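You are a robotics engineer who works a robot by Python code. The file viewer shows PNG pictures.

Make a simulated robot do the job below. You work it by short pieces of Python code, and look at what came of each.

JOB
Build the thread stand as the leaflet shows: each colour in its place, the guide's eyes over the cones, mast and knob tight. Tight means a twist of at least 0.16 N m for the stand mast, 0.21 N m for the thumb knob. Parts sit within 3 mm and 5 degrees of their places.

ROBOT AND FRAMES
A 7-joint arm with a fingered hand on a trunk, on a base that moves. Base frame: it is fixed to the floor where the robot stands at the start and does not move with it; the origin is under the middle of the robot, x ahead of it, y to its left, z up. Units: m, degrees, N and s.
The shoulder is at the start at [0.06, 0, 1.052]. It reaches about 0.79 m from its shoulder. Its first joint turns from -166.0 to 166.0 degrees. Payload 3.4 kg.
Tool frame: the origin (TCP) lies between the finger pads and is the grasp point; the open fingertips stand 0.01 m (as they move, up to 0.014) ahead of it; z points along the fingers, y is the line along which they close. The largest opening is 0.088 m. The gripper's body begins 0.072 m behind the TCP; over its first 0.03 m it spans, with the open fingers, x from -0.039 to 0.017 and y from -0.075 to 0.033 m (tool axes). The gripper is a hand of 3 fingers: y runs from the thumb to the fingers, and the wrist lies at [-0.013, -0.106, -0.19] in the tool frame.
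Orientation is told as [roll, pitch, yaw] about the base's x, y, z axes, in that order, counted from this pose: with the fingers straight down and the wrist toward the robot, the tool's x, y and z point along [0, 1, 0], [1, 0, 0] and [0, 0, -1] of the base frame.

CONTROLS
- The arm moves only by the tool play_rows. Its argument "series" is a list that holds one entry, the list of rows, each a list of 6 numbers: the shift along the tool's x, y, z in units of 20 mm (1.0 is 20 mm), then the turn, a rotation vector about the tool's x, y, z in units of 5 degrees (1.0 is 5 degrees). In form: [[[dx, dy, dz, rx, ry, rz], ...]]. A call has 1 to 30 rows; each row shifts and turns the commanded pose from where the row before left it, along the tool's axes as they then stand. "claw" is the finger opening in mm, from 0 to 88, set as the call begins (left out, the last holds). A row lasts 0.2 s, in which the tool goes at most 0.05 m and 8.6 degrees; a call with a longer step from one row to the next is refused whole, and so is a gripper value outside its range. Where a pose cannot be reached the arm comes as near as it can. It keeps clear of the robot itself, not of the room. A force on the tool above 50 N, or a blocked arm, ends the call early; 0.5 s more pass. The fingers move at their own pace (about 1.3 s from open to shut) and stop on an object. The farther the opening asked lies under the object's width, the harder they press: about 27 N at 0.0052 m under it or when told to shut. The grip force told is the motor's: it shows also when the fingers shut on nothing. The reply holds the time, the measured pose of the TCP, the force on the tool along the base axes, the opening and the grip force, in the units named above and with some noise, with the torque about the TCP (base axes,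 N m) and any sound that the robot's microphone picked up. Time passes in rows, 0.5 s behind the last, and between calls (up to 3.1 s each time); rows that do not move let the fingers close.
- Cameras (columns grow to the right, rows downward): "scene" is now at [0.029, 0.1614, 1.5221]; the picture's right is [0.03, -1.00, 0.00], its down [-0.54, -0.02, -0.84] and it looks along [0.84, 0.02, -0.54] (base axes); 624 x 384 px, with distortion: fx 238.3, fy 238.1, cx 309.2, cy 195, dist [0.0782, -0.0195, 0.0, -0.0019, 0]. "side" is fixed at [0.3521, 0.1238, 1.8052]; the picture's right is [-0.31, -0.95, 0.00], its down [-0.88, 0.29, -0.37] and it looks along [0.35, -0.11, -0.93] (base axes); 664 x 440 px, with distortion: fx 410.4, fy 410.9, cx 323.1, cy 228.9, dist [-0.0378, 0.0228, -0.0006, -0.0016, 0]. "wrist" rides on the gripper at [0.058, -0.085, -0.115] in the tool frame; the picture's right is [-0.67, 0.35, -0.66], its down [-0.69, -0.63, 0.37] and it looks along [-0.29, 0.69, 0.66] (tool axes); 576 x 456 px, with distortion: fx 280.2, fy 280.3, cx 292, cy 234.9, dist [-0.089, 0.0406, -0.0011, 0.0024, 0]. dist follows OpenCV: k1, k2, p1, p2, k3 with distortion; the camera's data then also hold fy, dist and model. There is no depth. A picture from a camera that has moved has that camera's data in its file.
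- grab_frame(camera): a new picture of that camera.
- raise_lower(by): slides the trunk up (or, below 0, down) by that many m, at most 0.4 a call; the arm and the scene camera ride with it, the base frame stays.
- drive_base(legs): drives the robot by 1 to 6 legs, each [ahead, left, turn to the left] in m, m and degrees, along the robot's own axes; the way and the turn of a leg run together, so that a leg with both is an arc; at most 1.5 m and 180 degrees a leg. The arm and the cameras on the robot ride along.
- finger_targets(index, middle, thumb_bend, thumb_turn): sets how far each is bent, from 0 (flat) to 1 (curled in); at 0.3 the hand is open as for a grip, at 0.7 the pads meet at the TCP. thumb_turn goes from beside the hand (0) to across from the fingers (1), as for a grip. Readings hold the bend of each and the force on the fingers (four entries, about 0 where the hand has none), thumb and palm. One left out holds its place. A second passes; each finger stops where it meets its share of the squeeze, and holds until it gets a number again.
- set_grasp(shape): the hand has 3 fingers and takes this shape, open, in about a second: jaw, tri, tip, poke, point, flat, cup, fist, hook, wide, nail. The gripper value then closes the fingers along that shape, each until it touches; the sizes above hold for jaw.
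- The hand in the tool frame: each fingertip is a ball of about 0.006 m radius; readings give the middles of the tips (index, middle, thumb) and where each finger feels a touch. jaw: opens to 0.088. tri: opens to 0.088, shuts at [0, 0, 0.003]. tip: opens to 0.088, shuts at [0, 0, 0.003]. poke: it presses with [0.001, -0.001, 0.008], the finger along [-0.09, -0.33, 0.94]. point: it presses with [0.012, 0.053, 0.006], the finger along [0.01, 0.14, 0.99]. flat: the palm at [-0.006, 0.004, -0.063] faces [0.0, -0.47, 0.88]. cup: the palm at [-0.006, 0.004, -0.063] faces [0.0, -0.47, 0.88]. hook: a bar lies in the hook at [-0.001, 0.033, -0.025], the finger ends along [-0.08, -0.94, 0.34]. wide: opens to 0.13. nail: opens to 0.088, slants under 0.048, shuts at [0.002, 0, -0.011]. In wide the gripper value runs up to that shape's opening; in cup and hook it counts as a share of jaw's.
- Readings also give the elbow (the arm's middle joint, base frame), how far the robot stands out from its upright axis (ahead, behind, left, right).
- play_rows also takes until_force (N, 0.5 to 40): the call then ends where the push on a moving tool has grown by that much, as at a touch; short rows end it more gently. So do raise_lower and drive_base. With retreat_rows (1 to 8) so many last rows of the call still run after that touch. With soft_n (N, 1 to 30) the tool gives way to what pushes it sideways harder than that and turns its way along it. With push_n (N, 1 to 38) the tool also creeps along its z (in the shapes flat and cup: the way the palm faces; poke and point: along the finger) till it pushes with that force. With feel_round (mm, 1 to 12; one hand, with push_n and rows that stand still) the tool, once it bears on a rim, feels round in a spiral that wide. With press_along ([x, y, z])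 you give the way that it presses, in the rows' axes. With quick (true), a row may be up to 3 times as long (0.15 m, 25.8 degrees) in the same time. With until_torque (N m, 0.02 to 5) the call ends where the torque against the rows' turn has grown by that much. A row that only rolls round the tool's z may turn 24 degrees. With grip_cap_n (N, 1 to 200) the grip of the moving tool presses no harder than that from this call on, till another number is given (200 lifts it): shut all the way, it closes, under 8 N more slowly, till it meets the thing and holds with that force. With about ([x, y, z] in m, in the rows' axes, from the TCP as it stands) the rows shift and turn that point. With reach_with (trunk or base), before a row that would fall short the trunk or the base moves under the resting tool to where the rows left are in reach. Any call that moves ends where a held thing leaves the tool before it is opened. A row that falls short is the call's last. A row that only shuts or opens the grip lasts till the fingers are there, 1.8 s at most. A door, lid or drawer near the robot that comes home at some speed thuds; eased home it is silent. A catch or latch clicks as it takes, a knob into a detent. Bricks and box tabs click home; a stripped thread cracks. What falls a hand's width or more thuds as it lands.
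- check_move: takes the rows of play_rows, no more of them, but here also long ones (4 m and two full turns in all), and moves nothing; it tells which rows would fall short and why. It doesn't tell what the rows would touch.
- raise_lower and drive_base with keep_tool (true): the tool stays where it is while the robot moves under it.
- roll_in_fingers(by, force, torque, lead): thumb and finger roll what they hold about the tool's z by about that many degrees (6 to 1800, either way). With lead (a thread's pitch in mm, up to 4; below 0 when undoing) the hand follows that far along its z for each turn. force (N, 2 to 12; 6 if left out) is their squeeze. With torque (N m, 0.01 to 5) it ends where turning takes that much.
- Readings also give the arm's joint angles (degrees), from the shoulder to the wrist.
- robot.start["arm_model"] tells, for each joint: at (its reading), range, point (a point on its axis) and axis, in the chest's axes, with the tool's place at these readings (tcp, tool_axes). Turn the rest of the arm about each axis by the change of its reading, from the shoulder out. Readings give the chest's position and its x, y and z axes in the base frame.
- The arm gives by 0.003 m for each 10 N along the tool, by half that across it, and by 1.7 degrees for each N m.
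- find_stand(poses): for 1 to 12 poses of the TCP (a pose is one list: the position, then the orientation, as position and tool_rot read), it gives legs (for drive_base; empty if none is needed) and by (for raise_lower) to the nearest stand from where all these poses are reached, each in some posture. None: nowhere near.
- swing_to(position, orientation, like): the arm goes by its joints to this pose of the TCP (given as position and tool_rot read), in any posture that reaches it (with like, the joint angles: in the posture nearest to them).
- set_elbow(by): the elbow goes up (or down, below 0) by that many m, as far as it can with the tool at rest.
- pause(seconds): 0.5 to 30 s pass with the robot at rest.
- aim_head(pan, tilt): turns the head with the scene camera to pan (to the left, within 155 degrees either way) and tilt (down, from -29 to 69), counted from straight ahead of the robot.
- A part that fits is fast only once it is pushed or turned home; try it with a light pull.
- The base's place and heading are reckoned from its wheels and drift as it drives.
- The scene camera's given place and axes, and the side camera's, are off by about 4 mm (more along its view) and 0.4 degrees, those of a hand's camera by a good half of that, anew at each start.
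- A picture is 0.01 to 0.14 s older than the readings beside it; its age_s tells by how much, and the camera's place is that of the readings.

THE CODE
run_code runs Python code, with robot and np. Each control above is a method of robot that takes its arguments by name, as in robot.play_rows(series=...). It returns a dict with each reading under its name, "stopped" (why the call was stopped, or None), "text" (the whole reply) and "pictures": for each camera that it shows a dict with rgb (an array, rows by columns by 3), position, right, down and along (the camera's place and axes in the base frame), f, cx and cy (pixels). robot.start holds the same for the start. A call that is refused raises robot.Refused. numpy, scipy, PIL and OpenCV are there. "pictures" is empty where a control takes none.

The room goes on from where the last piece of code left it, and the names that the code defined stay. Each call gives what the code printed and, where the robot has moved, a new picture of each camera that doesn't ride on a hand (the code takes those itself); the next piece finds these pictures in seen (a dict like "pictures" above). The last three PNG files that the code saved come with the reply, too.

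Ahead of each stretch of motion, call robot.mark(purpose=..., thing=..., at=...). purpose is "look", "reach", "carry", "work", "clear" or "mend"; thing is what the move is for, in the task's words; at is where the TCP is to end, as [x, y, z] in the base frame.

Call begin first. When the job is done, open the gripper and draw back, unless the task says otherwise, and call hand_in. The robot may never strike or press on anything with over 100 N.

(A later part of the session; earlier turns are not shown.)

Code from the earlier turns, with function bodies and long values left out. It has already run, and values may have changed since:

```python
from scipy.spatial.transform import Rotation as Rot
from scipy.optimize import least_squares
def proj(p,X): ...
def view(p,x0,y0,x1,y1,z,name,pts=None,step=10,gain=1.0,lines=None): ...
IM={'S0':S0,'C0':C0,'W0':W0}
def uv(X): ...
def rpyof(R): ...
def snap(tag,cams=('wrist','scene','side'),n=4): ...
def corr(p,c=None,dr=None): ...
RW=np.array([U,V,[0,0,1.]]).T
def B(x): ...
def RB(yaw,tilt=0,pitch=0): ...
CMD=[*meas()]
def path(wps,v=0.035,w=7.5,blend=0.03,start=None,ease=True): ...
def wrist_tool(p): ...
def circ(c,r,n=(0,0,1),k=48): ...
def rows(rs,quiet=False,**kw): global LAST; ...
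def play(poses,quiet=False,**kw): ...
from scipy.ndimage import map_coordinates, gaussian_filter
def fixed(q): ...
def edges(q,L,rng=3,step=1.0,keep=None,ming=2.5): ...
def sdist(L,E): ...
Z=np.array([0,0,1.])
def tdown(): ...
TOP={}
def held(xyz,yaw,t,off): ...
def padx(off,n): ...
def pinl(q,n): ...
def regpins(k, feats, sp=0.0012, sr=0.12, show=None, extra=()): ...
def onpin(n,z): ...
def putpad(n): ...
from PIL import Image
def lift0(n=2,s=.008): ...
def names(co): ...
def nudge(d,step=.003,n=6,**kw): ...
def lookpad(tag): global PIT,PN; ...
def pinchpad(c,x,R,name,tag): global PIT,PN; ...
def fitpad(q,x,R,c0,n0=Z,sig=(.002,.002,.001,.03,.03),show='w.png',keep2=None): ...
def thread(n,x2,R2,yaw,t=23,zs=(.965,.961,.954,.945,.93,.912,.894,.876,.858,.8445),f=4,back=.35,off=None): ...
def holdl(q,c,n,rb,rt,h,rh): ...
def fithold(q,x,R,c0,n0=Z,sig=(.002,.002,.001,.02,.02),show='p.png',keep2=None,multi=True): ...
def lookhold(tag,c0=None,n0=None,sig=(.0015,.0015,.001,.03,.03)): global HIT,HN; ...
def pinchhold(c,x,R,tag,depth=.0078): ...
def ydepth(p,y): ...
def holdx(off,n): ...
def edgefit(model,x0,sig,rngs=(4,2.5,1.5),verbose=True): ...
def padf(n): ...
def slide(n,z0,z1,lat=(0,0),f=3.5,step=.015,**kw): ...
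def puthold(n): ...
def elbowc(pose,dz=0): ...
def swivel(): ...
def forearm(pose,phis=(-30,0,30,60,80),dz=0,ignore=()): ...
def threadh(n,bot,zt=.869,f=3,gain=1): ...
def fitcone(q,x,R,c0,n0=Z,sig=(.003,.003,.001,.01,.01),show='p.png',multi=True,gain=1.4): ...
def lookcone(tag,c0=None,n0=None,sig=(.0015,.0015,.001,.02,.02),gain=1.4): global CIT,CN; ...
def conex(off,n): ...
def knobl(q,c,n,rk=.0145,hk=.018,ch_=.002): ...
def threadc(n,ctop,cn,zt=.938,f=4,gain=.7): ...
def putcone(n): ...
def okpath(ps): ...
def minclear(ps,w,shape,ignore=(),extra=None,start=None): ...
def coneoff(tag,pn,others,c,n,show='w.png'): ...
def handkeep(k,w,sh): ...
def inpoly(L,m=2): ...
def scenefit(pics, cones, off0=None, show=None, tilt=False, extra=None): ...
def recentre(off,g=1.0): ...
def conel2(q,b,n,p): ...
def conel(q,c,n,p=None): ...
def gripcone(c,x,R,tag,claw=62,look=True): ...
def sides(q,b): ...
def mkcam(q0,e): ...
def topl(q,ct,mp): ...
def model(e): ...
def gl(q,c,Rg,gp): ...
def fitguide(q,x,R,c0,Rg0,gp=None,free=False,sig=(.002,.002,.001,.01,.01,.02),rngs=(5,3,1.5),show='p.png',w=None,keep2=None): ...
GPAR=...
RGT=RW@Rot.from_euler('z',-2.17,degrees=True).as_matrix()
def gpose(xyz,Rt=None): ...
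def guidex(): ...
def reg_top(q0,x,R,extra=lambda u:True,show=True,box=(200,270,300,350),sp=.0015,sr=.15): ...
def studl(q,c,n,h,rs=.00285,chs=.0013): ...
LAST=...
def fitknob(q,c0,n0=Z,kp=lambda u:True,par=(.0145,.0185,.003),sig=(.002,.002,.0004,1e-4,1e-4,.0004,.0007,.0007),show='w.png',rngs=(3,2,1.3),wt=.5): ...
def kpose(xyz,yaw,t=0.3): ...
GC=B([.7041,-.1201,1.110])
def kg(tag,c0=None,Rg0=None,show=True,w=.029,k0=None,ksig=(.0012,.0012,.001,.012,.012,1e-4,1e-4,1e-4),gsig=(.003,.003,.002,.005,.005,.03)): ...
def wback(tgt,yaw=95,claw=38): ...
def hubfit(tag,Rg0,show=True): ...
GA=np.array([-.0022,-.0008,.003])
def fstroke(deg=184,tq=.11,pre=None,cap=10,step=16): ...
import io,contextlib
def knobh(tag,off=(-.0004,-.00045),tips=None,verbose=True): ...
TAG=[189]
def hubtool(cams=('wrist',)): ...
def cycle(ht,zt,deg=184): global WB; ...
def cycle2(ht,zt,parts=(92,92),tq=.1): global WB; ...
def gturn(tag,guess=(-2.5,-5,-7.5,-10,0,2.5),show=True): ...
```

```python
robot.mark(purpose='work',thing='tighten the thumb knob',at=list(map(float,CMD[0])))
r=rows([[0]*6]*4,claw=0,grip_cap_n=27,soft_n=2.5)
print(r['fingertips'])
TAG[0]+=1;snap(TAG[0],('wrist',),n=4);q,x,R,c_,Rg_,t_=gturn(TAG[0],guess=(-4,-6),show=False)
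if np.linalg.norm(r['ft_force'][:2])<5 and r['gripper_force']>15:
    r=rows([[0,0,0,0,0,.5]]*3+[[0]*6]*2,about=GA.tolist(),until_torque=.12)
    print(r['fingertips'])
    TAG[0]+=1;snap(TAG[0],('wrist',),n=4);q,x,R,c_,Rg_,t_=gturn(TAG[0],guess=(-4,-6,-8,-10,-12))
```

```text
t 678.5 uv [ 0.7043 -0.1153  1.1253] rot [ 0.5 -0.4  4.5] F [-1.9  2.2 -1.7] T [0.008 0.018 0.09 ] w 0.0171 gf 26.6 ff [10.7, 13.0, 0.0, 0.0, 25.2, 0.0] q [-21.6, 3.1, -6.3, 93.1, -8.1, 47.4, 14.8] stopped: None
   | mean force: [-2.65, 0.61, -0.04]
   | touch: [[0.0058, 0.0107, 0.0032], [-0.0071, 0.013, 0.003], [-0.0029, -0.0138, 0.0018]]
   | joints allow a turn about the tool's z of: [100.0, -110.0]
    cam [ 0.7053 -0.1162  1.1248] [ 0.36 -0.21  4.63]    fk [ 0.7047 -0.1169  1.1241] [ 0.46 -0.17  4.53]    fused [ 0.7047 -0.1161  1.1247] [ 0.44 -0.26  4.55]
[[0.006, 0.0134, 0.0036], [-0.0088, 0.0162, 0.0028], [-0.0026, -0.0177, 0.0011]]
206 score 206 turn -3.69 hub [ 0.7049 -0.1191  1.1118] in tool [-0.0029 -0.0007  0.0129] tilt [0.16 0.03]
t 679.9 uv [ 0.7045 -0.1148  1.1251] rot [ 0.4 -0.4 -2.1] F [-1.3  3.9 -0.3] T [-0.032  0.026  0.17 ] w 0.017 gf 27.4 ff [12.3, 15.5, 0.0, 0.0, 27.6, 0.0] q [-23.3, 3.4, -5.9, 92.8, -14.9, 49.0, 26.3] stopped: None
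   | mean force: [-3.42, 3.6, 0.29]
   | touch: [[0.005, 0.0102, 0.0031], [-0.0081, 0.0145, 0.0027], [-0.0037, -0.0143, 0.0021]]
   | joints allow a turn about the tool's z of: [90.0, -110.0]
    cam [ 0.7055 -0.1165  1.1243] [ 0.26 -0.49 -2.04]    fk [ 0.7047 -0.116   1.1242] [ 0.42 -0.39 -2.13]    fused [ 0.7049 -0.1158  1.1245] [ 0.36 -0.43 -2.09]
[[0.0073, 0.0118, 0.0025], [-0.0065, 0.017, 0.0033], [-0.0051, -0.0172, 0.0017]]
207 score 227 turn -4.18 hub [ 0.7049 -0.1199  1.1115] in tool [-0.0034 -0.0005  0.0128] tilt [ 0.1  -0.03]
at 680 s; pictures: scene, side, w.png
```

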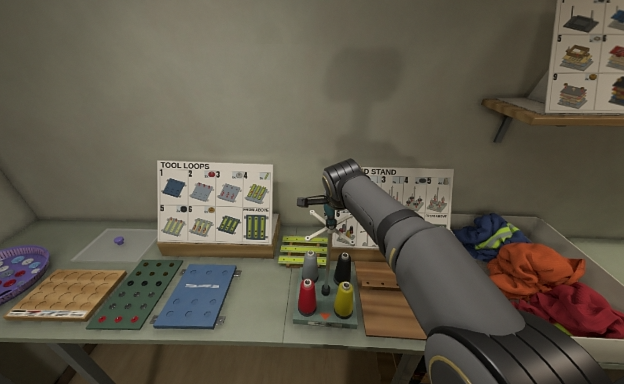

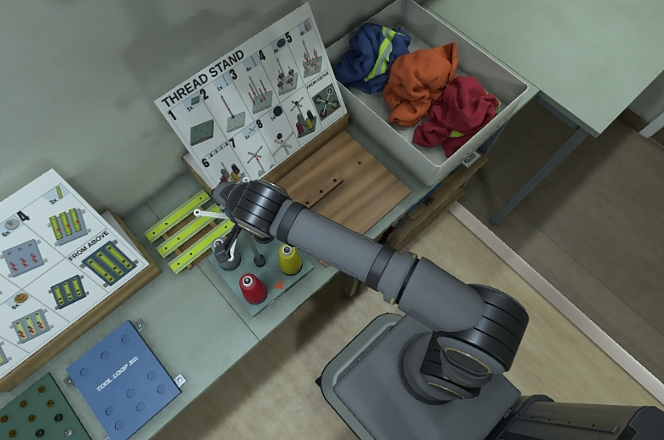

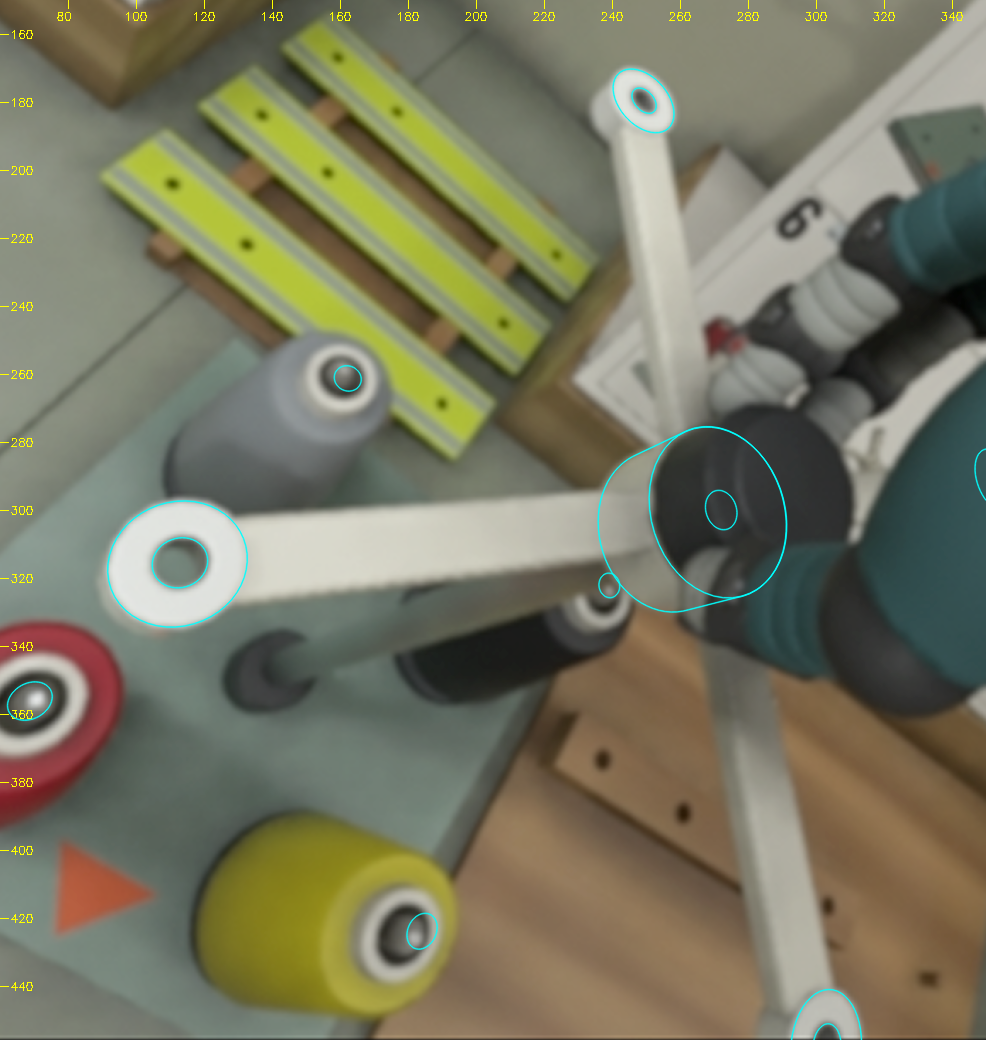

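```python
def tq_axis(n=4):
    global LAST
    T=[];F=[]
    for i in range(n):
        LAST=robot.pause(seconds=0.5);T.append(LAST['ft_torque']);F.append(LAST['mean force'])
    T=np.mean(T,0);F=np.mean(F,0);r_=CMD[1]@np.array([-.003,-.0005,0]);ta=T[2]-np.cross(r_,F)[2]
    print('Tz %.3f about the axis %.3f'%(T[2],ta),'F',(RW.T@F).round(1),LAST['finger forces'],LAST['fingertips']);return ta
d=CMD[1].T@B([-.0006,.0014,0])/.02
r=rows([list(np.r_[d/2,0,0,.4])]*2+[[0,0,0,0,0,.4]]+[[0]*6]*2,about=GA.tolist(),until_torque=.12)
ta=tq_axis(3)
TAG[0]+=1;snap(TAG[0],('wrist',),n=4);q,x,R,c_,Rg_,t_=gturn(TAG[0],guess=(-4,-6,-8))
```

```text
t 681.0 uv [ 0.7053 -0.1159  1.1241] rot [ 0.4 -0.3 -8.3] F [-1.3  1.6  0.2] T [-0.004 -0.009  0.19 ] w 0.0163 gf 26.7 ff [11.6, 15.0, 0.0, 0.0, 26.8, 0.0] q [-24.7, 4.3, -5.6, 91.6, -20.1, 51.8, 35.9] stopped: None
   | mean force: [-1.68, 1.58, 0.25]
   | touch: [[0.0045, 0.0099, 0.0026], [-0.007, 0.0137, 0.0028], [-0.0037, -0.0141, 0.0026]]
   | joints allow a turn about the tool's z of: [80.0, -120.0]
    cam [ 0.7052 -0.1159  1.1242] [ 0.32 -0.27 -8.24]    fk [ 0.7054 -0.1163  1.1248] [ 0.43 -0.3  -8.37]    fused [ 0.7053 -0.116   1.1244] [ 0.38 -0.29 -8.31]
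Tz 0.190 about the axis 0.196 F [-1.6  2.   0. ] [12.9, 14.3, 0.0, 0.0, 26.6, 0.1] [[0.0073, 0.0118, 0.0025], [-0.0065, 0.017, 0.0033], [-0.0039, -0.0173, 0.002]]
208 score 254 turn -4.51 hub [ 0.7041 -0.1194  1.1112] in tool [-0.0033 -0.0006  0.0129] tilt [ 0.13 -0.01]
at 683 s; pictures: scene, side, w.png
```

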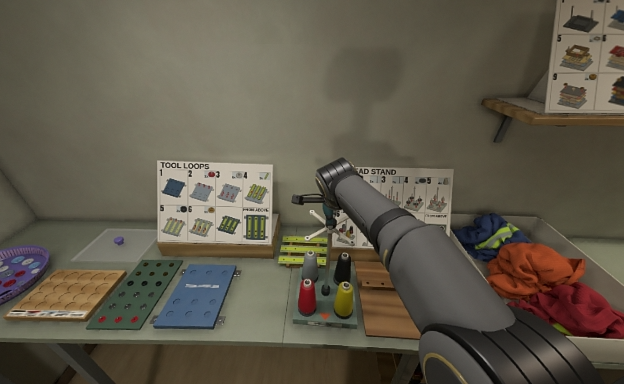

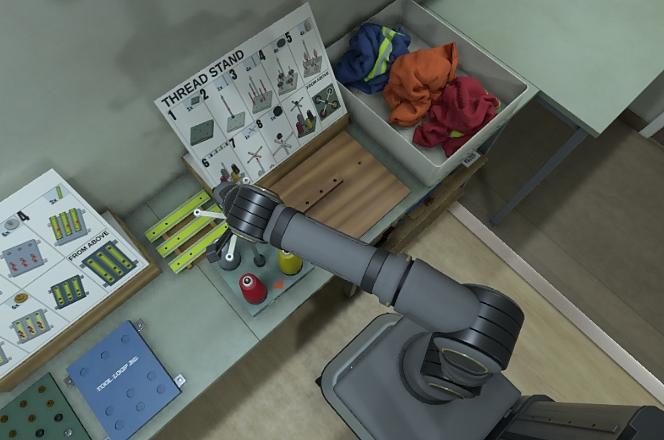

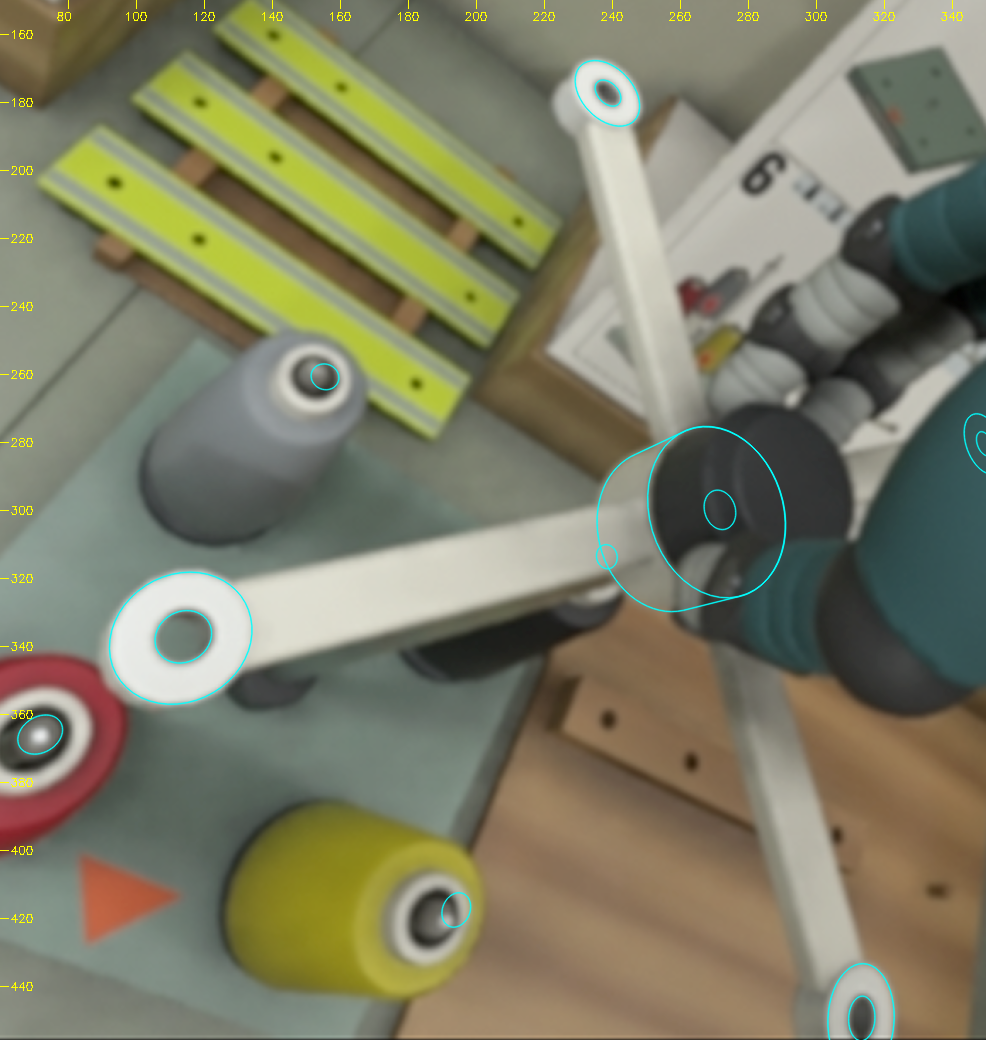

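```python
d=CMD[1].T@B([-.0004,.001,0])/.02
r=rows([list(np.r_[d/4,0,0,.65])]*4+[[0]*6]*2,about=GA.tolist(),until_torque=.11)
ta=tq_axis(4)
TAG[0]+=1;snap(TAG[0],('wrist',),n=4);q,x,R,c_,Rg_,t_=gturn(TAG[0],guess=(-4,-6,-8))
```

```text
t 684.6 uv [ 0.7058 -0.1158  1.1241] rot [  0.4  -0.1 -21.6] F [ 0.9 -0.1 -0.1] T [ 0.005 -0.013  0.31 ] w 0.0164 gf 26.8 ff [13.5, 16.5, 0.0, 0.0, 26.2, 0.0] q [-27.6, 7.1, -5.4, 88.2, -28.1, 59.4, 53.4] stopped: None
   | mean force: [0.69, 0.71, -0.01]
   | touch: [[0.0055, 0.0092, 0.0033], [-0.0072, 0.014, 0.0031], [-0.0042, -0.0137, 0.0021]]
   | joints allow a turn about the tool's z of: [70.0, -130.0]
    cam [ 0.7055 -0.1163  1.1246] [  0.36  -0.05 -21.41]    fk [ 0.7057 -0.1166  1.1246] [  0.4   -0.03 -21.61]    fused [ 0.7056 -0.1163  1.1244] [  0.39  -0.06 -21.54]
Tz 0.300 about the axis 0.298 F [ 0.6 -0.5 -0. ] [14.5, 13.8, 0.0, 0.0, 24.4, 0.0] [[0.0064, 0.013, 0.0027], [-0.0082, 0.0173, 0.003], [-0.0006, -0.0172, 0.0023]]
209 score 297 turn -6.22 hub [ 0.7038 -0.1194  1.1116] in tool [-0.0034 -0.0007  0.013 ] tilt [ 0.12 -0.  ]
at 687 s; pictures: scene, side, w.png
```

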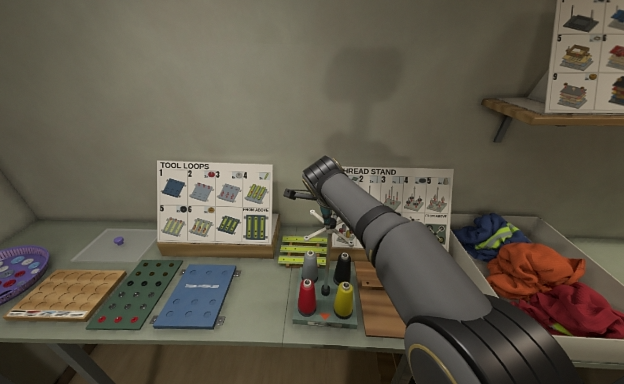

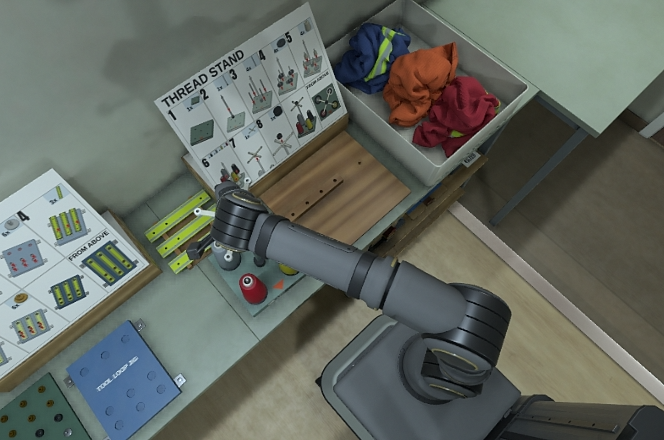

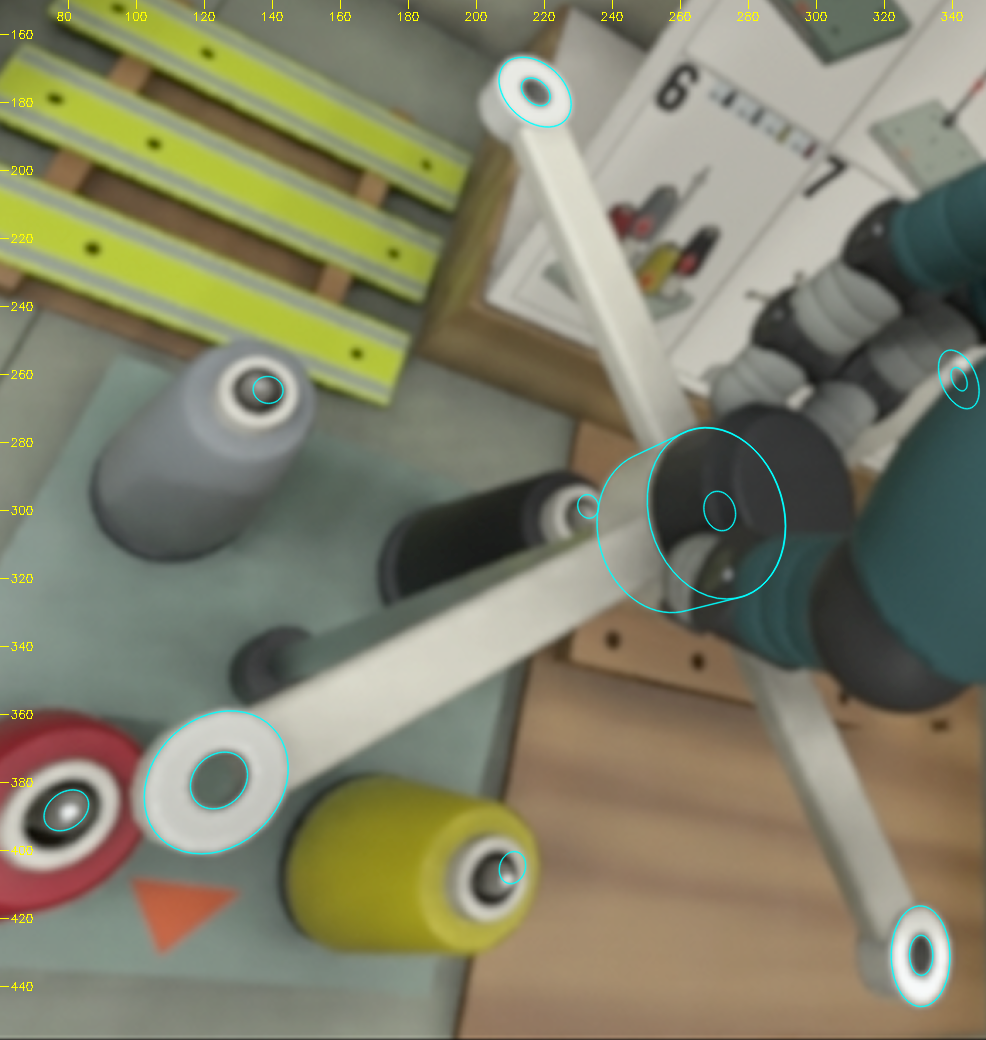

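```python
robot.mark(purpose='clear',thing='thumb knob',at=list(map(float,CMD[0]+Z*.008)))
r=rows([[0,0,-.001/.02,0,0,-.5],[0,0,-.003/.02,0,0,-.2],[0,0,-.004/.02,0,0,0],[0]*6],about=GA.tolist(),claw=42)
print(r['fingertips'])
TAG[0]+=1;snap(TAG[0],n=6);q,x,R,c_,Rg_,t_=gturn(TAG[0],guess=(-2.5,-4,-6))
```

```text
t 688.0 uv [ 0.7052 -0.1176  1.1329] rot [  0.4  -0.1 -18.3] F [0.2 0.6 0.1] T [-0.001  0.022  0.   ] w 0.0415 gf 0.0 ff [0.0, 0.1, 0.1, 0.0, 0.1, 0.1] q [-26.7, 6.2, -5.3, 87.8, -26.0, 58.6, 48.5] stopped: None
   | joints allow a turn about the tool's z of: [70.0, -130.0]
    cam [ 0.7057 -0.1172  1.1335] [  0.3   -0.16 -18.25]    fk [ 0.7052 -0.1173  1.1328] [  0.45  -0.08 -18.29]    fused [ 0.7054 -0.1174  1.1331] [  0.38  -0.11 -18.28]
[[0.007, 0.0249, 0.003], [-0.0067, 0.0272, 0.0036], [-0.0001, -0.0278, 0.0016]]
210 score 313 turn -5.62 hub [ 0.7046 -0.1193  1.1124] in tool [-0.0025 -0.0004  0.0211] tilt [ 0.11 -0.02]
at 688 s; pictures: scene, side, w.png
```

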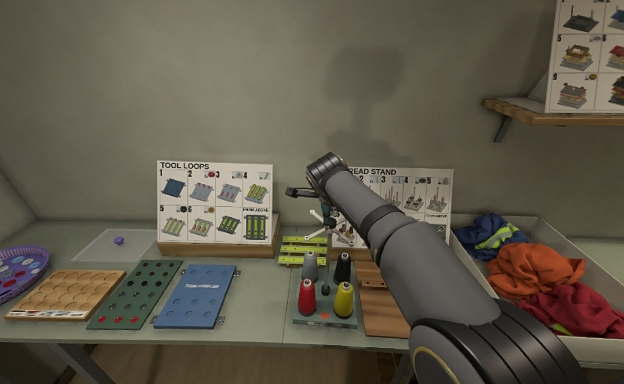

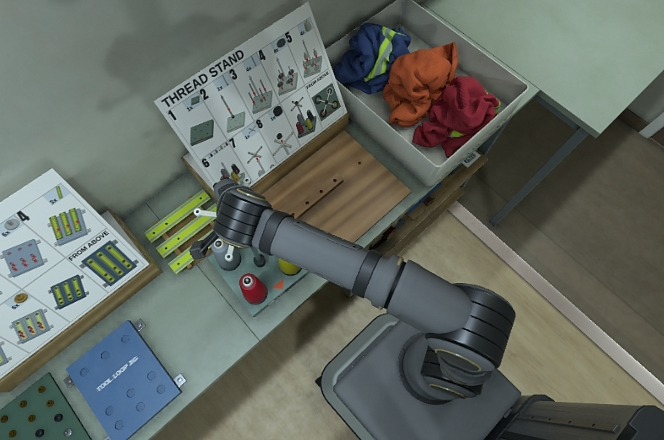

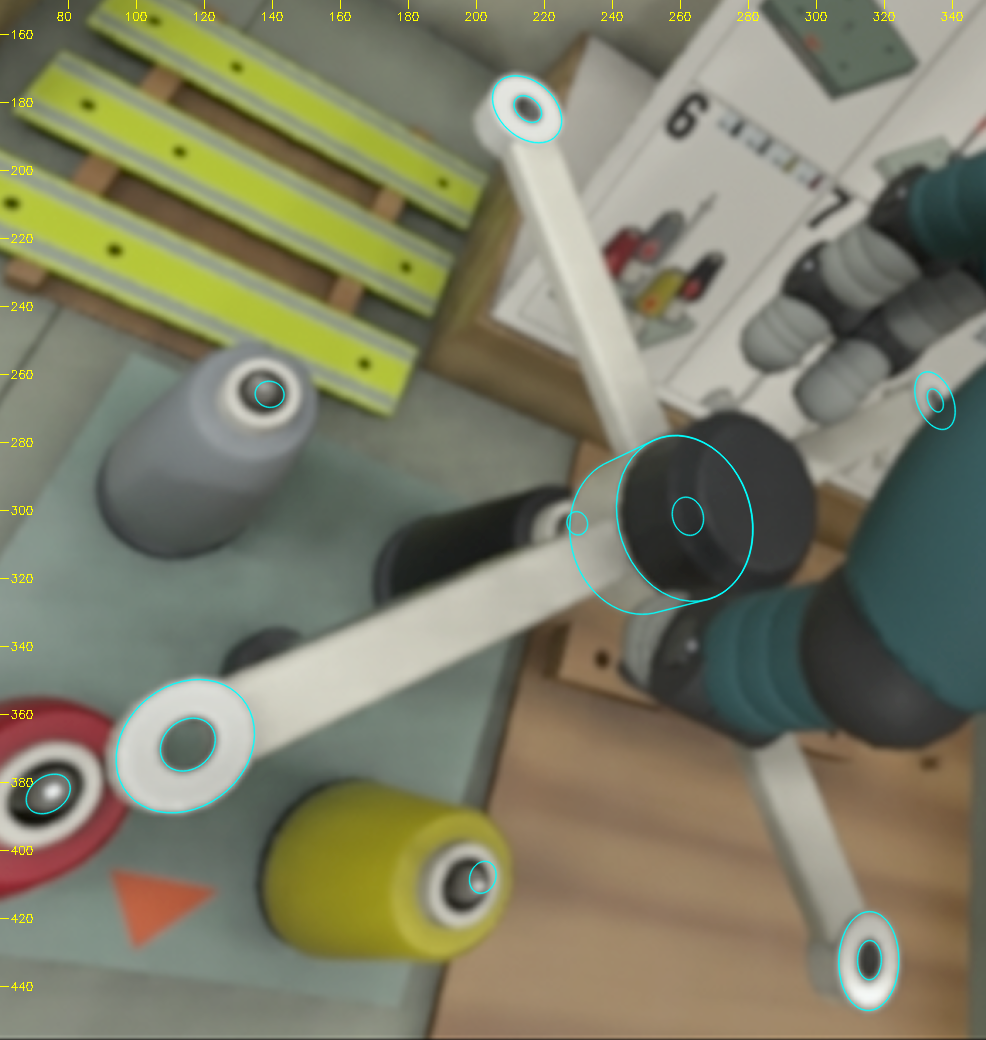

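```python
def shiftpatch(a,b,box):
    x0,y0,x1,y1=box;A_=IM[a]['rgb'].astype(np.float32);B_=IM[b]['rgb'].astype(np.float32)
    from scipy.ndimage import shift as shf
    def f(e):
        yy,xx=np.mgrid[y0:y1,x0:x1];o=[]
        for c in range(3):
            v=map_coordinates(B_[...,c],[yy+e[1],xx+e[0]],order=3);u=A_[y0:y1,x0:x1,c];o.append((v*e[2]-u).ravel())
        return np.concatenate(o)
    s=least_squares(f,[0.01,0.01,1],loss='soft_l1',f_scale=5);return s.x[:2].round(2)
for nm,box in (('red top',(238,272,256,289)),('triangle',(269,276,287,292)),('corner',(245,305,265,320)),('tray corner',(320,255,340,275)),('jig',(170,372,190,392))):
    print(nm,shiftpatch('S179','S210',box))
for nm,box in (('red',(298,276,316,290)),('yellow',(336,279,356,292)),('triangle',(318,311,333,321)),('corner L',(288,314,302,328)),('corner R',(348,318,360,332)),('jig',(206,316,230,332))):
    print('scene',nm,shiftpatch('C179','C210',box))
a=view(IM['S179'],180,190,320,330,4,None);b=view(IM['S210'],180,190,320,330,4,None);Image.fromarray(np.hstack([a,b])).save('s.png')
```

```text
red top [0.05 0.  ]
triangle [0.01 0.01]
corner [0.01 0.01]
tray corner [ 0.01 -0.05]
jig [0. 0.]
scene red [0.07 0.02]
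scene yellow [0.13 0.06]
scene triangle [0.02 0.02]
scene corner L [ 0.09 -0.01]
scene corner R [0.   0.02]
scene jig [0.03 0.  ]
at 688 s; pictures: s.png
```

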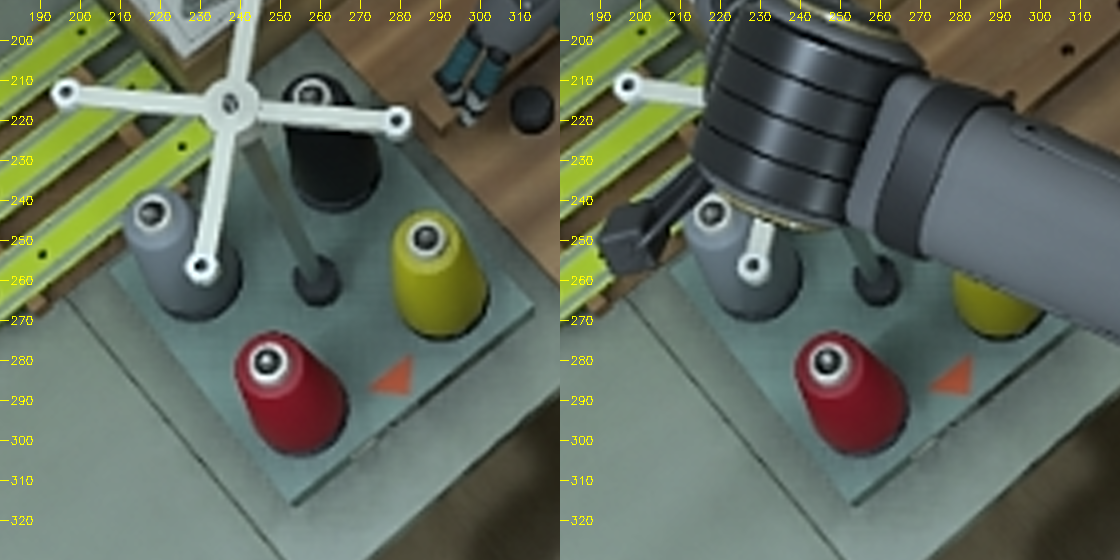

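```python
def armgap(pose,tips,turn):
    # clearance (mm) of each fingertip ball from the guide's arms
    o=[]
    for t in tips:
        X=uv(pose[0]+pose[1]@np.array(t))-uv(c_hub);best=9
        for a in np.radians(45+turn+90*np.arange(4)):
            al=X[0]*np.cos(a)+X[1]*np.sin(a);ac=-X[0]*np.sin(a)+X[1]*np.cos(a)
            if al>0: best=min(best,np.hypot(max(abs(ac)-.005,0),max(X[2],-.008-X[2],0))-.006)
        o.append(round(best*1e3,1))
    return o
c_hub=CMD[0]+CMD[1]@np.array([-0.0025,-0.0004,0.0211])
T84=[[0.0062, 0.0463, 0.0036], [-0.0074, 0.0447, 0.0033], [0.0, -0.0491, 0.0015]]
def hp(yaw,zt,off=(0,0)):
    R_=RB(yaw,0,0);return (c_hub-R_@np.array([off[0],off[1],zt]),R_)
for off in ((0,0),(.003,0)):
    for yw in (10,14,18,20,22,24): print(off,yw,armgap(hp(yw,-.001,off),T84,-5.62))
ps=path([hp(-5,.018,(.001,-.001)),hp(10,.003,(.003,-.001)),hp(14,-.001,(.003,-.001))],v=.01,w=6.5,blend=.004)
for p_ in ps: print(uv(p_[0]),rpyof(RW.T@p_[1]).round(1),armgap(p_,T84,-5.62))
okpath(ps)
# arm thickness
q_=fixed(corr(IM['W182']))
view(q,150,150,290,310,7,'w.png',step=10,gain=1.,lines=[proj(q,np.array([c_+Rg_@(np.array([a*.7071-s*.005*.7071,a*.7071+s*.005*.7071,dz])) for a in (.014,.07)])) for s,dz in ((1,0),(-1,0),(1,-.008))])
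```

```text
(0, 0) 10 [np.float64(6.3), np.float64(17.4), np.float64(13.1)]
(0, 0) 14 [np.float64(3.2), np.float64(14.8), np.float64(10.0)]
(0, 0) 18 [np.float64(0.1), np.float64(12.2), np.float64(6.9)]
(0, 0) 20 [np.float64(-1.5), np.float64(10.8), np.float64(5.3)]
(0, 0) 22 [np.float64(-3.1), np.float64(9.4), np.float64(3.7)]
(0, 0) 24 [np.float64(-4.7), np.float64(8.0), np.float64(2.0)]
(0.003, 0) 10 [np.float64(8.9), np.float64(20.0), np.float64(10.5)]
(0.003, 0) 14 [np.float64(6.0), np.float64(17.6), np.float64(7.3)]
(0.003, 0) 18 [np.float64(2.9), np.float64(15.0), np.float64(4.1)]
(0.003, 0) 20 [np.float64(1.3), np.float64(13.6), np.float64(2.5)]
(0.003, 0) 22 [np.float64(-0.2), np.float64(12.3), np.float64(0.8)]
(0.003, 0) 24 [np.float64(-1.8), np.float64(10.9), np.float64(-0.9)]
[ 0.7053 -0.118   1.1324] [  0.3  -0.1 -15.5] [np.float64(27.1), np.float64(17.8), np.float64(22.6)]
[ 0.7053 -0.1194  1.1311] [  0.1  -0.1 -10. ] [np.float64(24.9), np.float64(19.0), np.float64(25.5)]
[ 0.7052 -0.1206  1.1291] [ 0.  -0.  -4.5] [np.float64(21.6), np.float64(20.1), np.float64(25.7)]
[ 0.7054 -0.1212  1.1239] [0. 0. 1.] [np.float64(16.6), np.float64(20.7), np.float64(19.6)]
[ 0.7056 -0.1219  1.1184] [0.  0.  6.5] [np.float64(11.8), np.float64(22.3), np.float64(13.5)]
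[ 0.7059 -0.1222  1.1129] [ 0.   0.  12.1] [np.float64(7.9), np.float64(19.2), np.float64(8.4)]
[ 0.706  -0.1221  1.111 ] [ 0.  0. 14.] [np.float64(6.4), np.float64(18.0), np.float64(6.9)]
7 every row is in reach
at 688 s; pictures: scene, side, w.png
```

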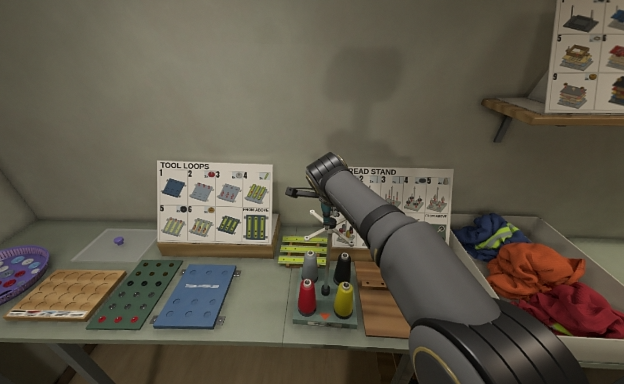

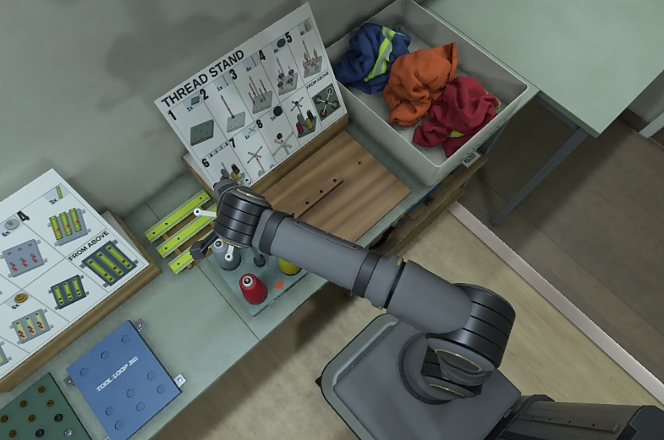

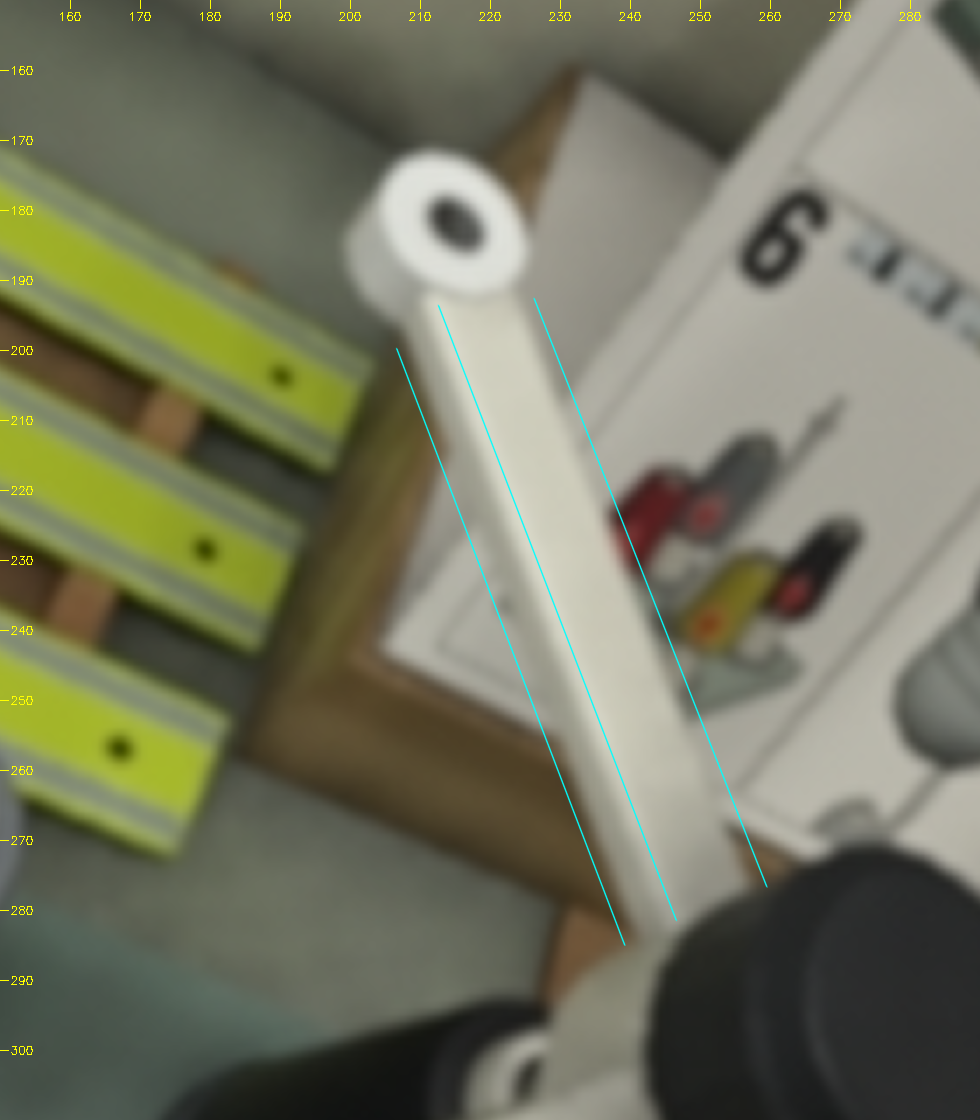

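```python
off=(.003,-.001)
ps=path([hp(-5,.018,(.001,-.001)),hp(10,.002,off),hp(15,-.003,off)],v=.01,w=6.5,blend=.004)
robot.mark(purpose='mend',thing='thread guide: eyes back over the cones',at=list(map(float,ps[-1][0])))
if okpath(ps):
    r=play(ps,claw=84)
    print(r['fingertips'])
    TAG[0]+=1;snap(TAG[0],('wrist',),n=6);q,x,R,c_,Rg_,t_=gturn(TAG[0],guess=(-5.6,))
    c_hub=CMD[0]+CMD[1]@(R.T@(c_-x));print(armgap(CMD,r['fingertips'],t_))
```

```text
7 every row is in reach
t 689.8 uv [ 0.7049 -0.1198  1.1096] rot [ 0.3  0.  15. ] F [-0.  -0.3 -0.1] T [-0.014  0.017  0.   ] w 0.0798 gf 0.0 ff [0.0, 0.1, 0.0, 0.1, 0.0, 0.1] q [-17.9, 3.4, -6.2, 95.5, 3.4, 44.3, -4.4] stopped: None
   | joints allow a turn about the tool's z of: [110.0, -100.0]
    cam [ 0.7055 -0.1214  1.1088] [ 0.13  0.01 15.04]    fk [ 0.705  -0.1213  1.1085] [ 0.34  0.11 14.92]    fused [ 0.7051 -0.1208  1.109 ] [ 0.26  0.04 14.98]
    aim [ 0.706  -0.1221  1.109 ]
[[0.0073, 0.046, 0.003], [-0.0071, 0.0476, 0.0028], [0.0, -0.0481, 0.0018]]
211 score 204 turn -5.42 hub [ 0.7046 -0.1196  1.1114] in tool [ 0.002  -0.0004 -0.0026] tilt [ 0.04 -0.02]
[np.float64(3.5), np.float64(17.2), np.float64(7.0)]
at 690 s; pictures: scene, side, w.png
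```

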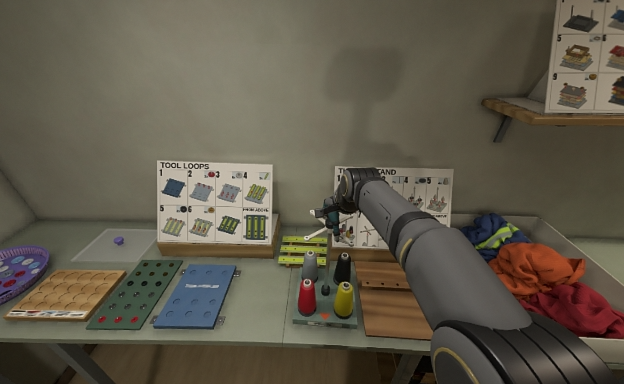

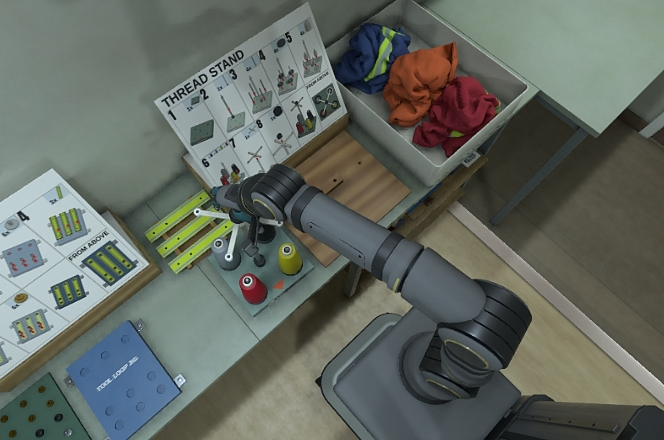

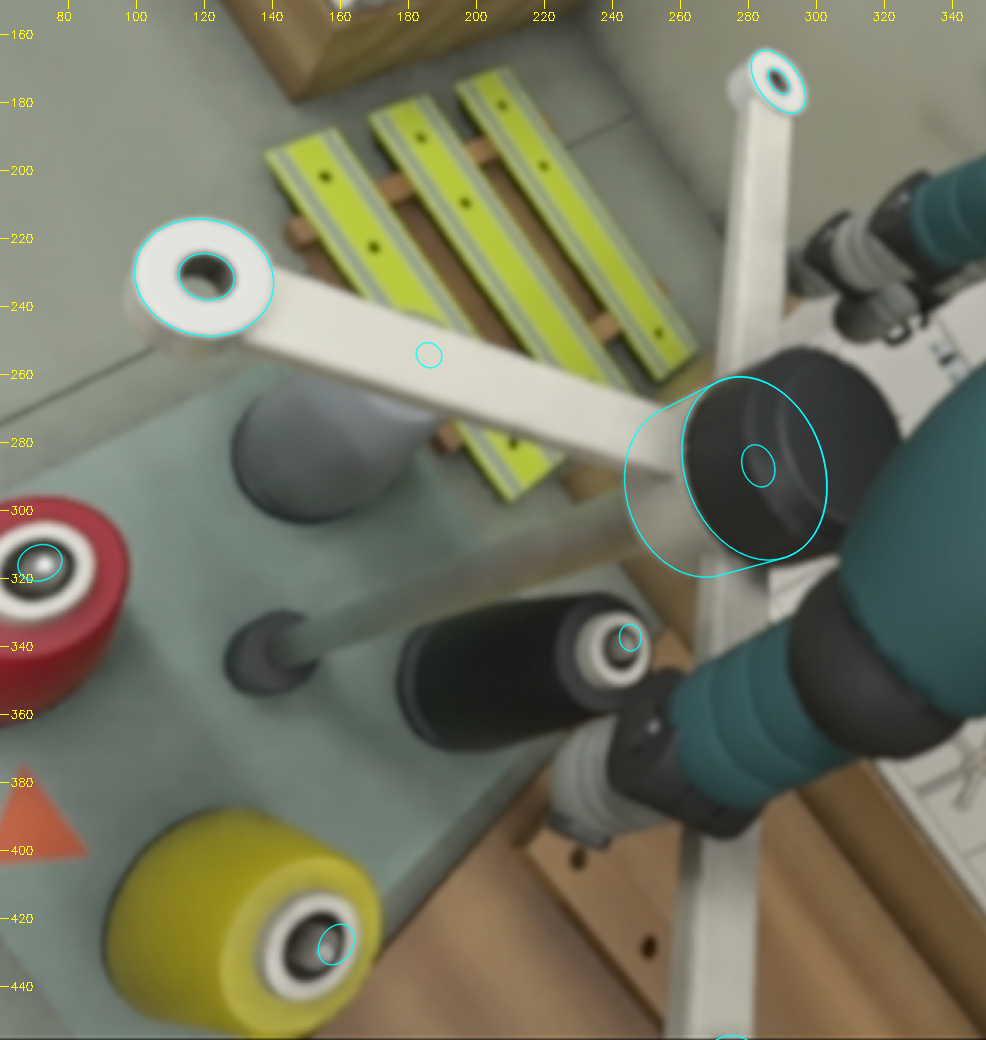

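```python
HA=np.array([.003,-.0004,0])
r=rows([[-.001/.02,0,0,0,0,-.5],[0,0,0,0,0,-.4]]+[[0,0,0,0,0,-.25]]*3+[[0]*6]*2,about=HA.tolist(),until_torque=.11)
print(r['fingertips'])
TAG[0]+=1;snap(TAG[0],('wrist',),n=6);q,x,R,c_,Rg_,t_=gturn(TAG[0],guess=(-5.6,-4,-2.5))
c_hub=CMD[0]+CMD[1]@(R.T@(c_-x));print(armgap(CMD,r['fingertips'],t_))
```

```text
t 692.2 uv [ 0.7062 -0.1228  1.1085] rot [ 0.1  0.  23. ] F [-1.5 -0.4 -0.2] T [ 0.005 -0.013 -0.11 ] w 0.0775 gf 0.2 ff [1.2, 0.0, 0.0, 0.0, 1.2, 0.0] q [-15.4, 4.4, -6.2, 94.3, 12.1, 45.7, -19.1] stopped: stopped in row 7: the torque grew by the amount asked; the commanded pose is now the measured one
   | mean force: [0.87, 0.24, -0.35]
   | touch: [[0.0116, 0.0456, -0.0012], -, [-0.0045, -0.0447, -0.0006]]
   | joints allow a turn about the tool's z of: [120.0, -90.0]
   | stopped in row 7: the torque grew by the amount asked; the commanded pose is now the measured one
    cam [ 0.7055 -0.1213  1.1086] [ 0.11 -0.07 23.24]    fk [ 0.7062 -0.1227  1.1089] [ 0.12 -0.01 23.04]    fused [ 0.706  -0.1222  1.1086] [ 0.11 -0.03 23.09]
[[0.008, 0.0491, 0.0026], [-0.0071, 0.0476, 0.0028], [0.0004, -0.0473, 0.0013]]
212 score 190 turn -5.06 hub [ 0.7039 -0.1183  1.1114] in tool [ 0.0034 -0.0003 -0.0029] tilt [0.09 0.  ]
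[np.float64(-1.1), np.float64(12.9), np.float64(-0.2)]
at 693 s; pictures: scene, side, w.png
```

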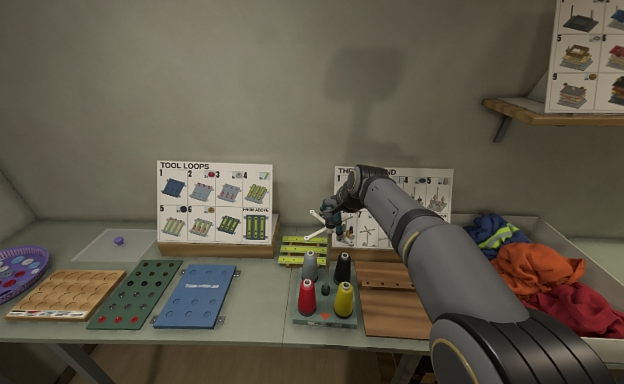

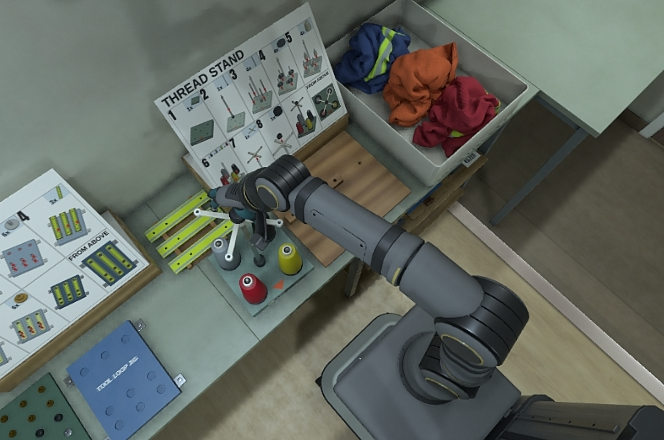

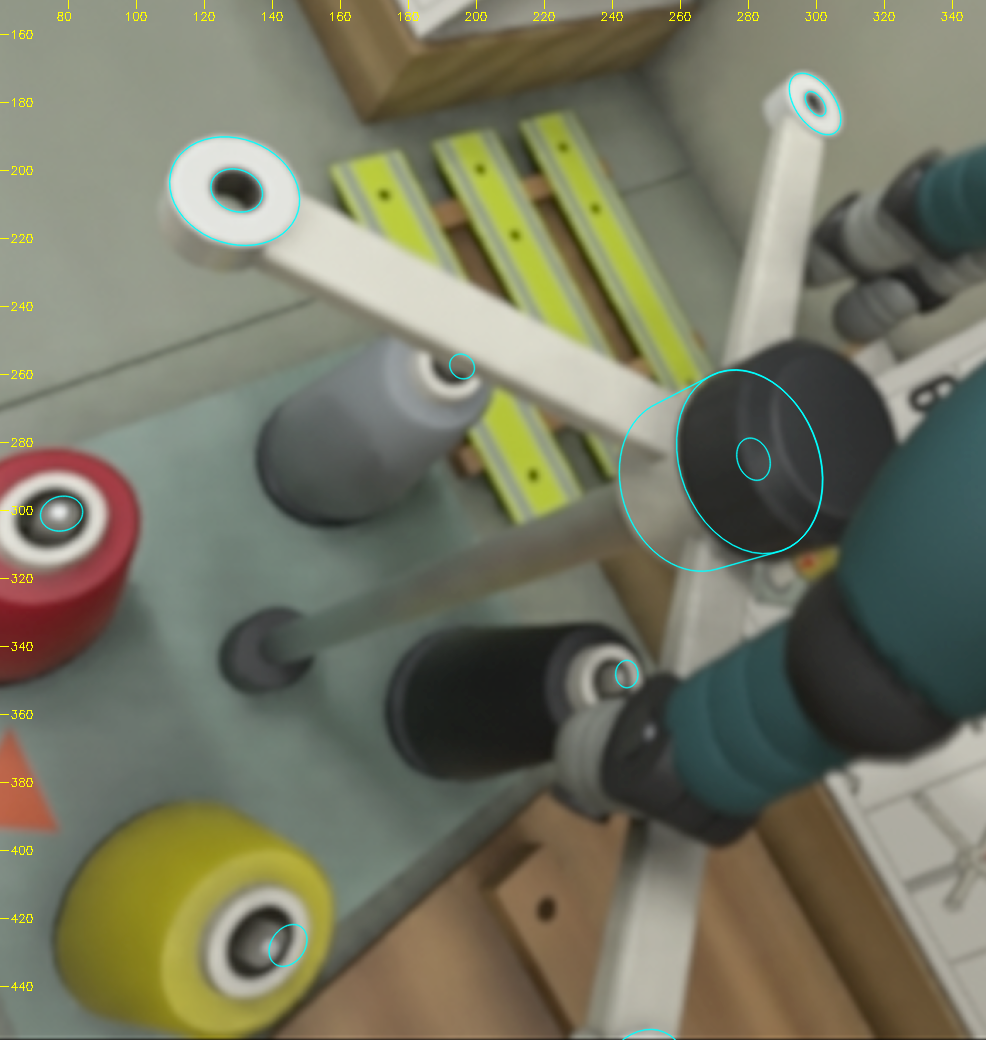

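```python
offk=(-.003,-.0006)
ps=path([hp(17,.001,(.002,-.0005)),hp(6,.0135,offk),hp(2,.0135,offk)],v=.008,w=6,blend=.003)
for p_ in ps: print(uv(p_[0]),rpyof(RW.T@p_[1]).round(1),armgap(p_,r['fingertips'],t_))
robot.mark(purpose='mend',thing='slacken the thumb knob to reset the guide',at=list(map(float,ps[-1][0])))
if okpath(ps):
    r=play(ps)
    TAG[0]+=1;snap(TAG[0],('wrist',),n=6);q,x,R,c_,Rg_,t_=gturn(TAG[0],guess=(-5.6,-4.5))
```

```text
[ 0.7057 -0.1217  1.1104] [ 0.1 -0.  20.4] [np.float64(0.7), np.float64(14.4), np.float64(2.5)]
[ 0.7053 -0.1201  1.1149] [ 0.  -0.  14.9] [np.float64(3.8), np.float64(16.8), np.float64(8.3)]
[ 0.7049 -0.1177  1.1211] [0.  0.  9.4] [np.float64(8.1), np.float64(19.4), np.float64(15.9)]
[ 0.7048 -0.1162  1.125 ] [0.  0.  3.9] [np.float64(12.8), np.float64(22.7), np.float64(22.0)]
[ 0.7049 -0.1162  1.125 ] [0. 0. 2.] [np.float64(14.1), np.float64(23.8), np.float64(23.1)]
5 every row is in reach
t 695.8 uv [ 0.7045 -0.1168  1.1256] rot [0.2 0.1 1.9] F [-0.8 -0.8  0.1] T [-0.001  0.022  0.02 ] w 0.0824 gf 0.0 ff [0.0, 0.1, 0.0, 0.1, 0.1, 0.1] q [-21.6, 3.6, -5.3, 92.2, -11.0, 48.7, 19.4] stopped: None
   | joints allow a turn about the tool's z of: [90.0, -110.0]
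    cam [ 0.706  -0.1168  1.1255] [0.13 0.06 1.89]    fk [ 0.7056 -0.1164  1.1251] [0.23 0.09 1.94]    fused [ 0.7054 -0.1167  1.1254] [0.19 0.09 1.9 ]
    aim [ 0.7049 -0.1162  1.125 ]
213 score 209 turn -5.51 hub [ 0.7044 -0.1195  1.1123] in tool [-0.0027 -0.0017  0.0132] tilt [0.11 0.  ]
at 696 s; pictures: scene, side, w.png
```

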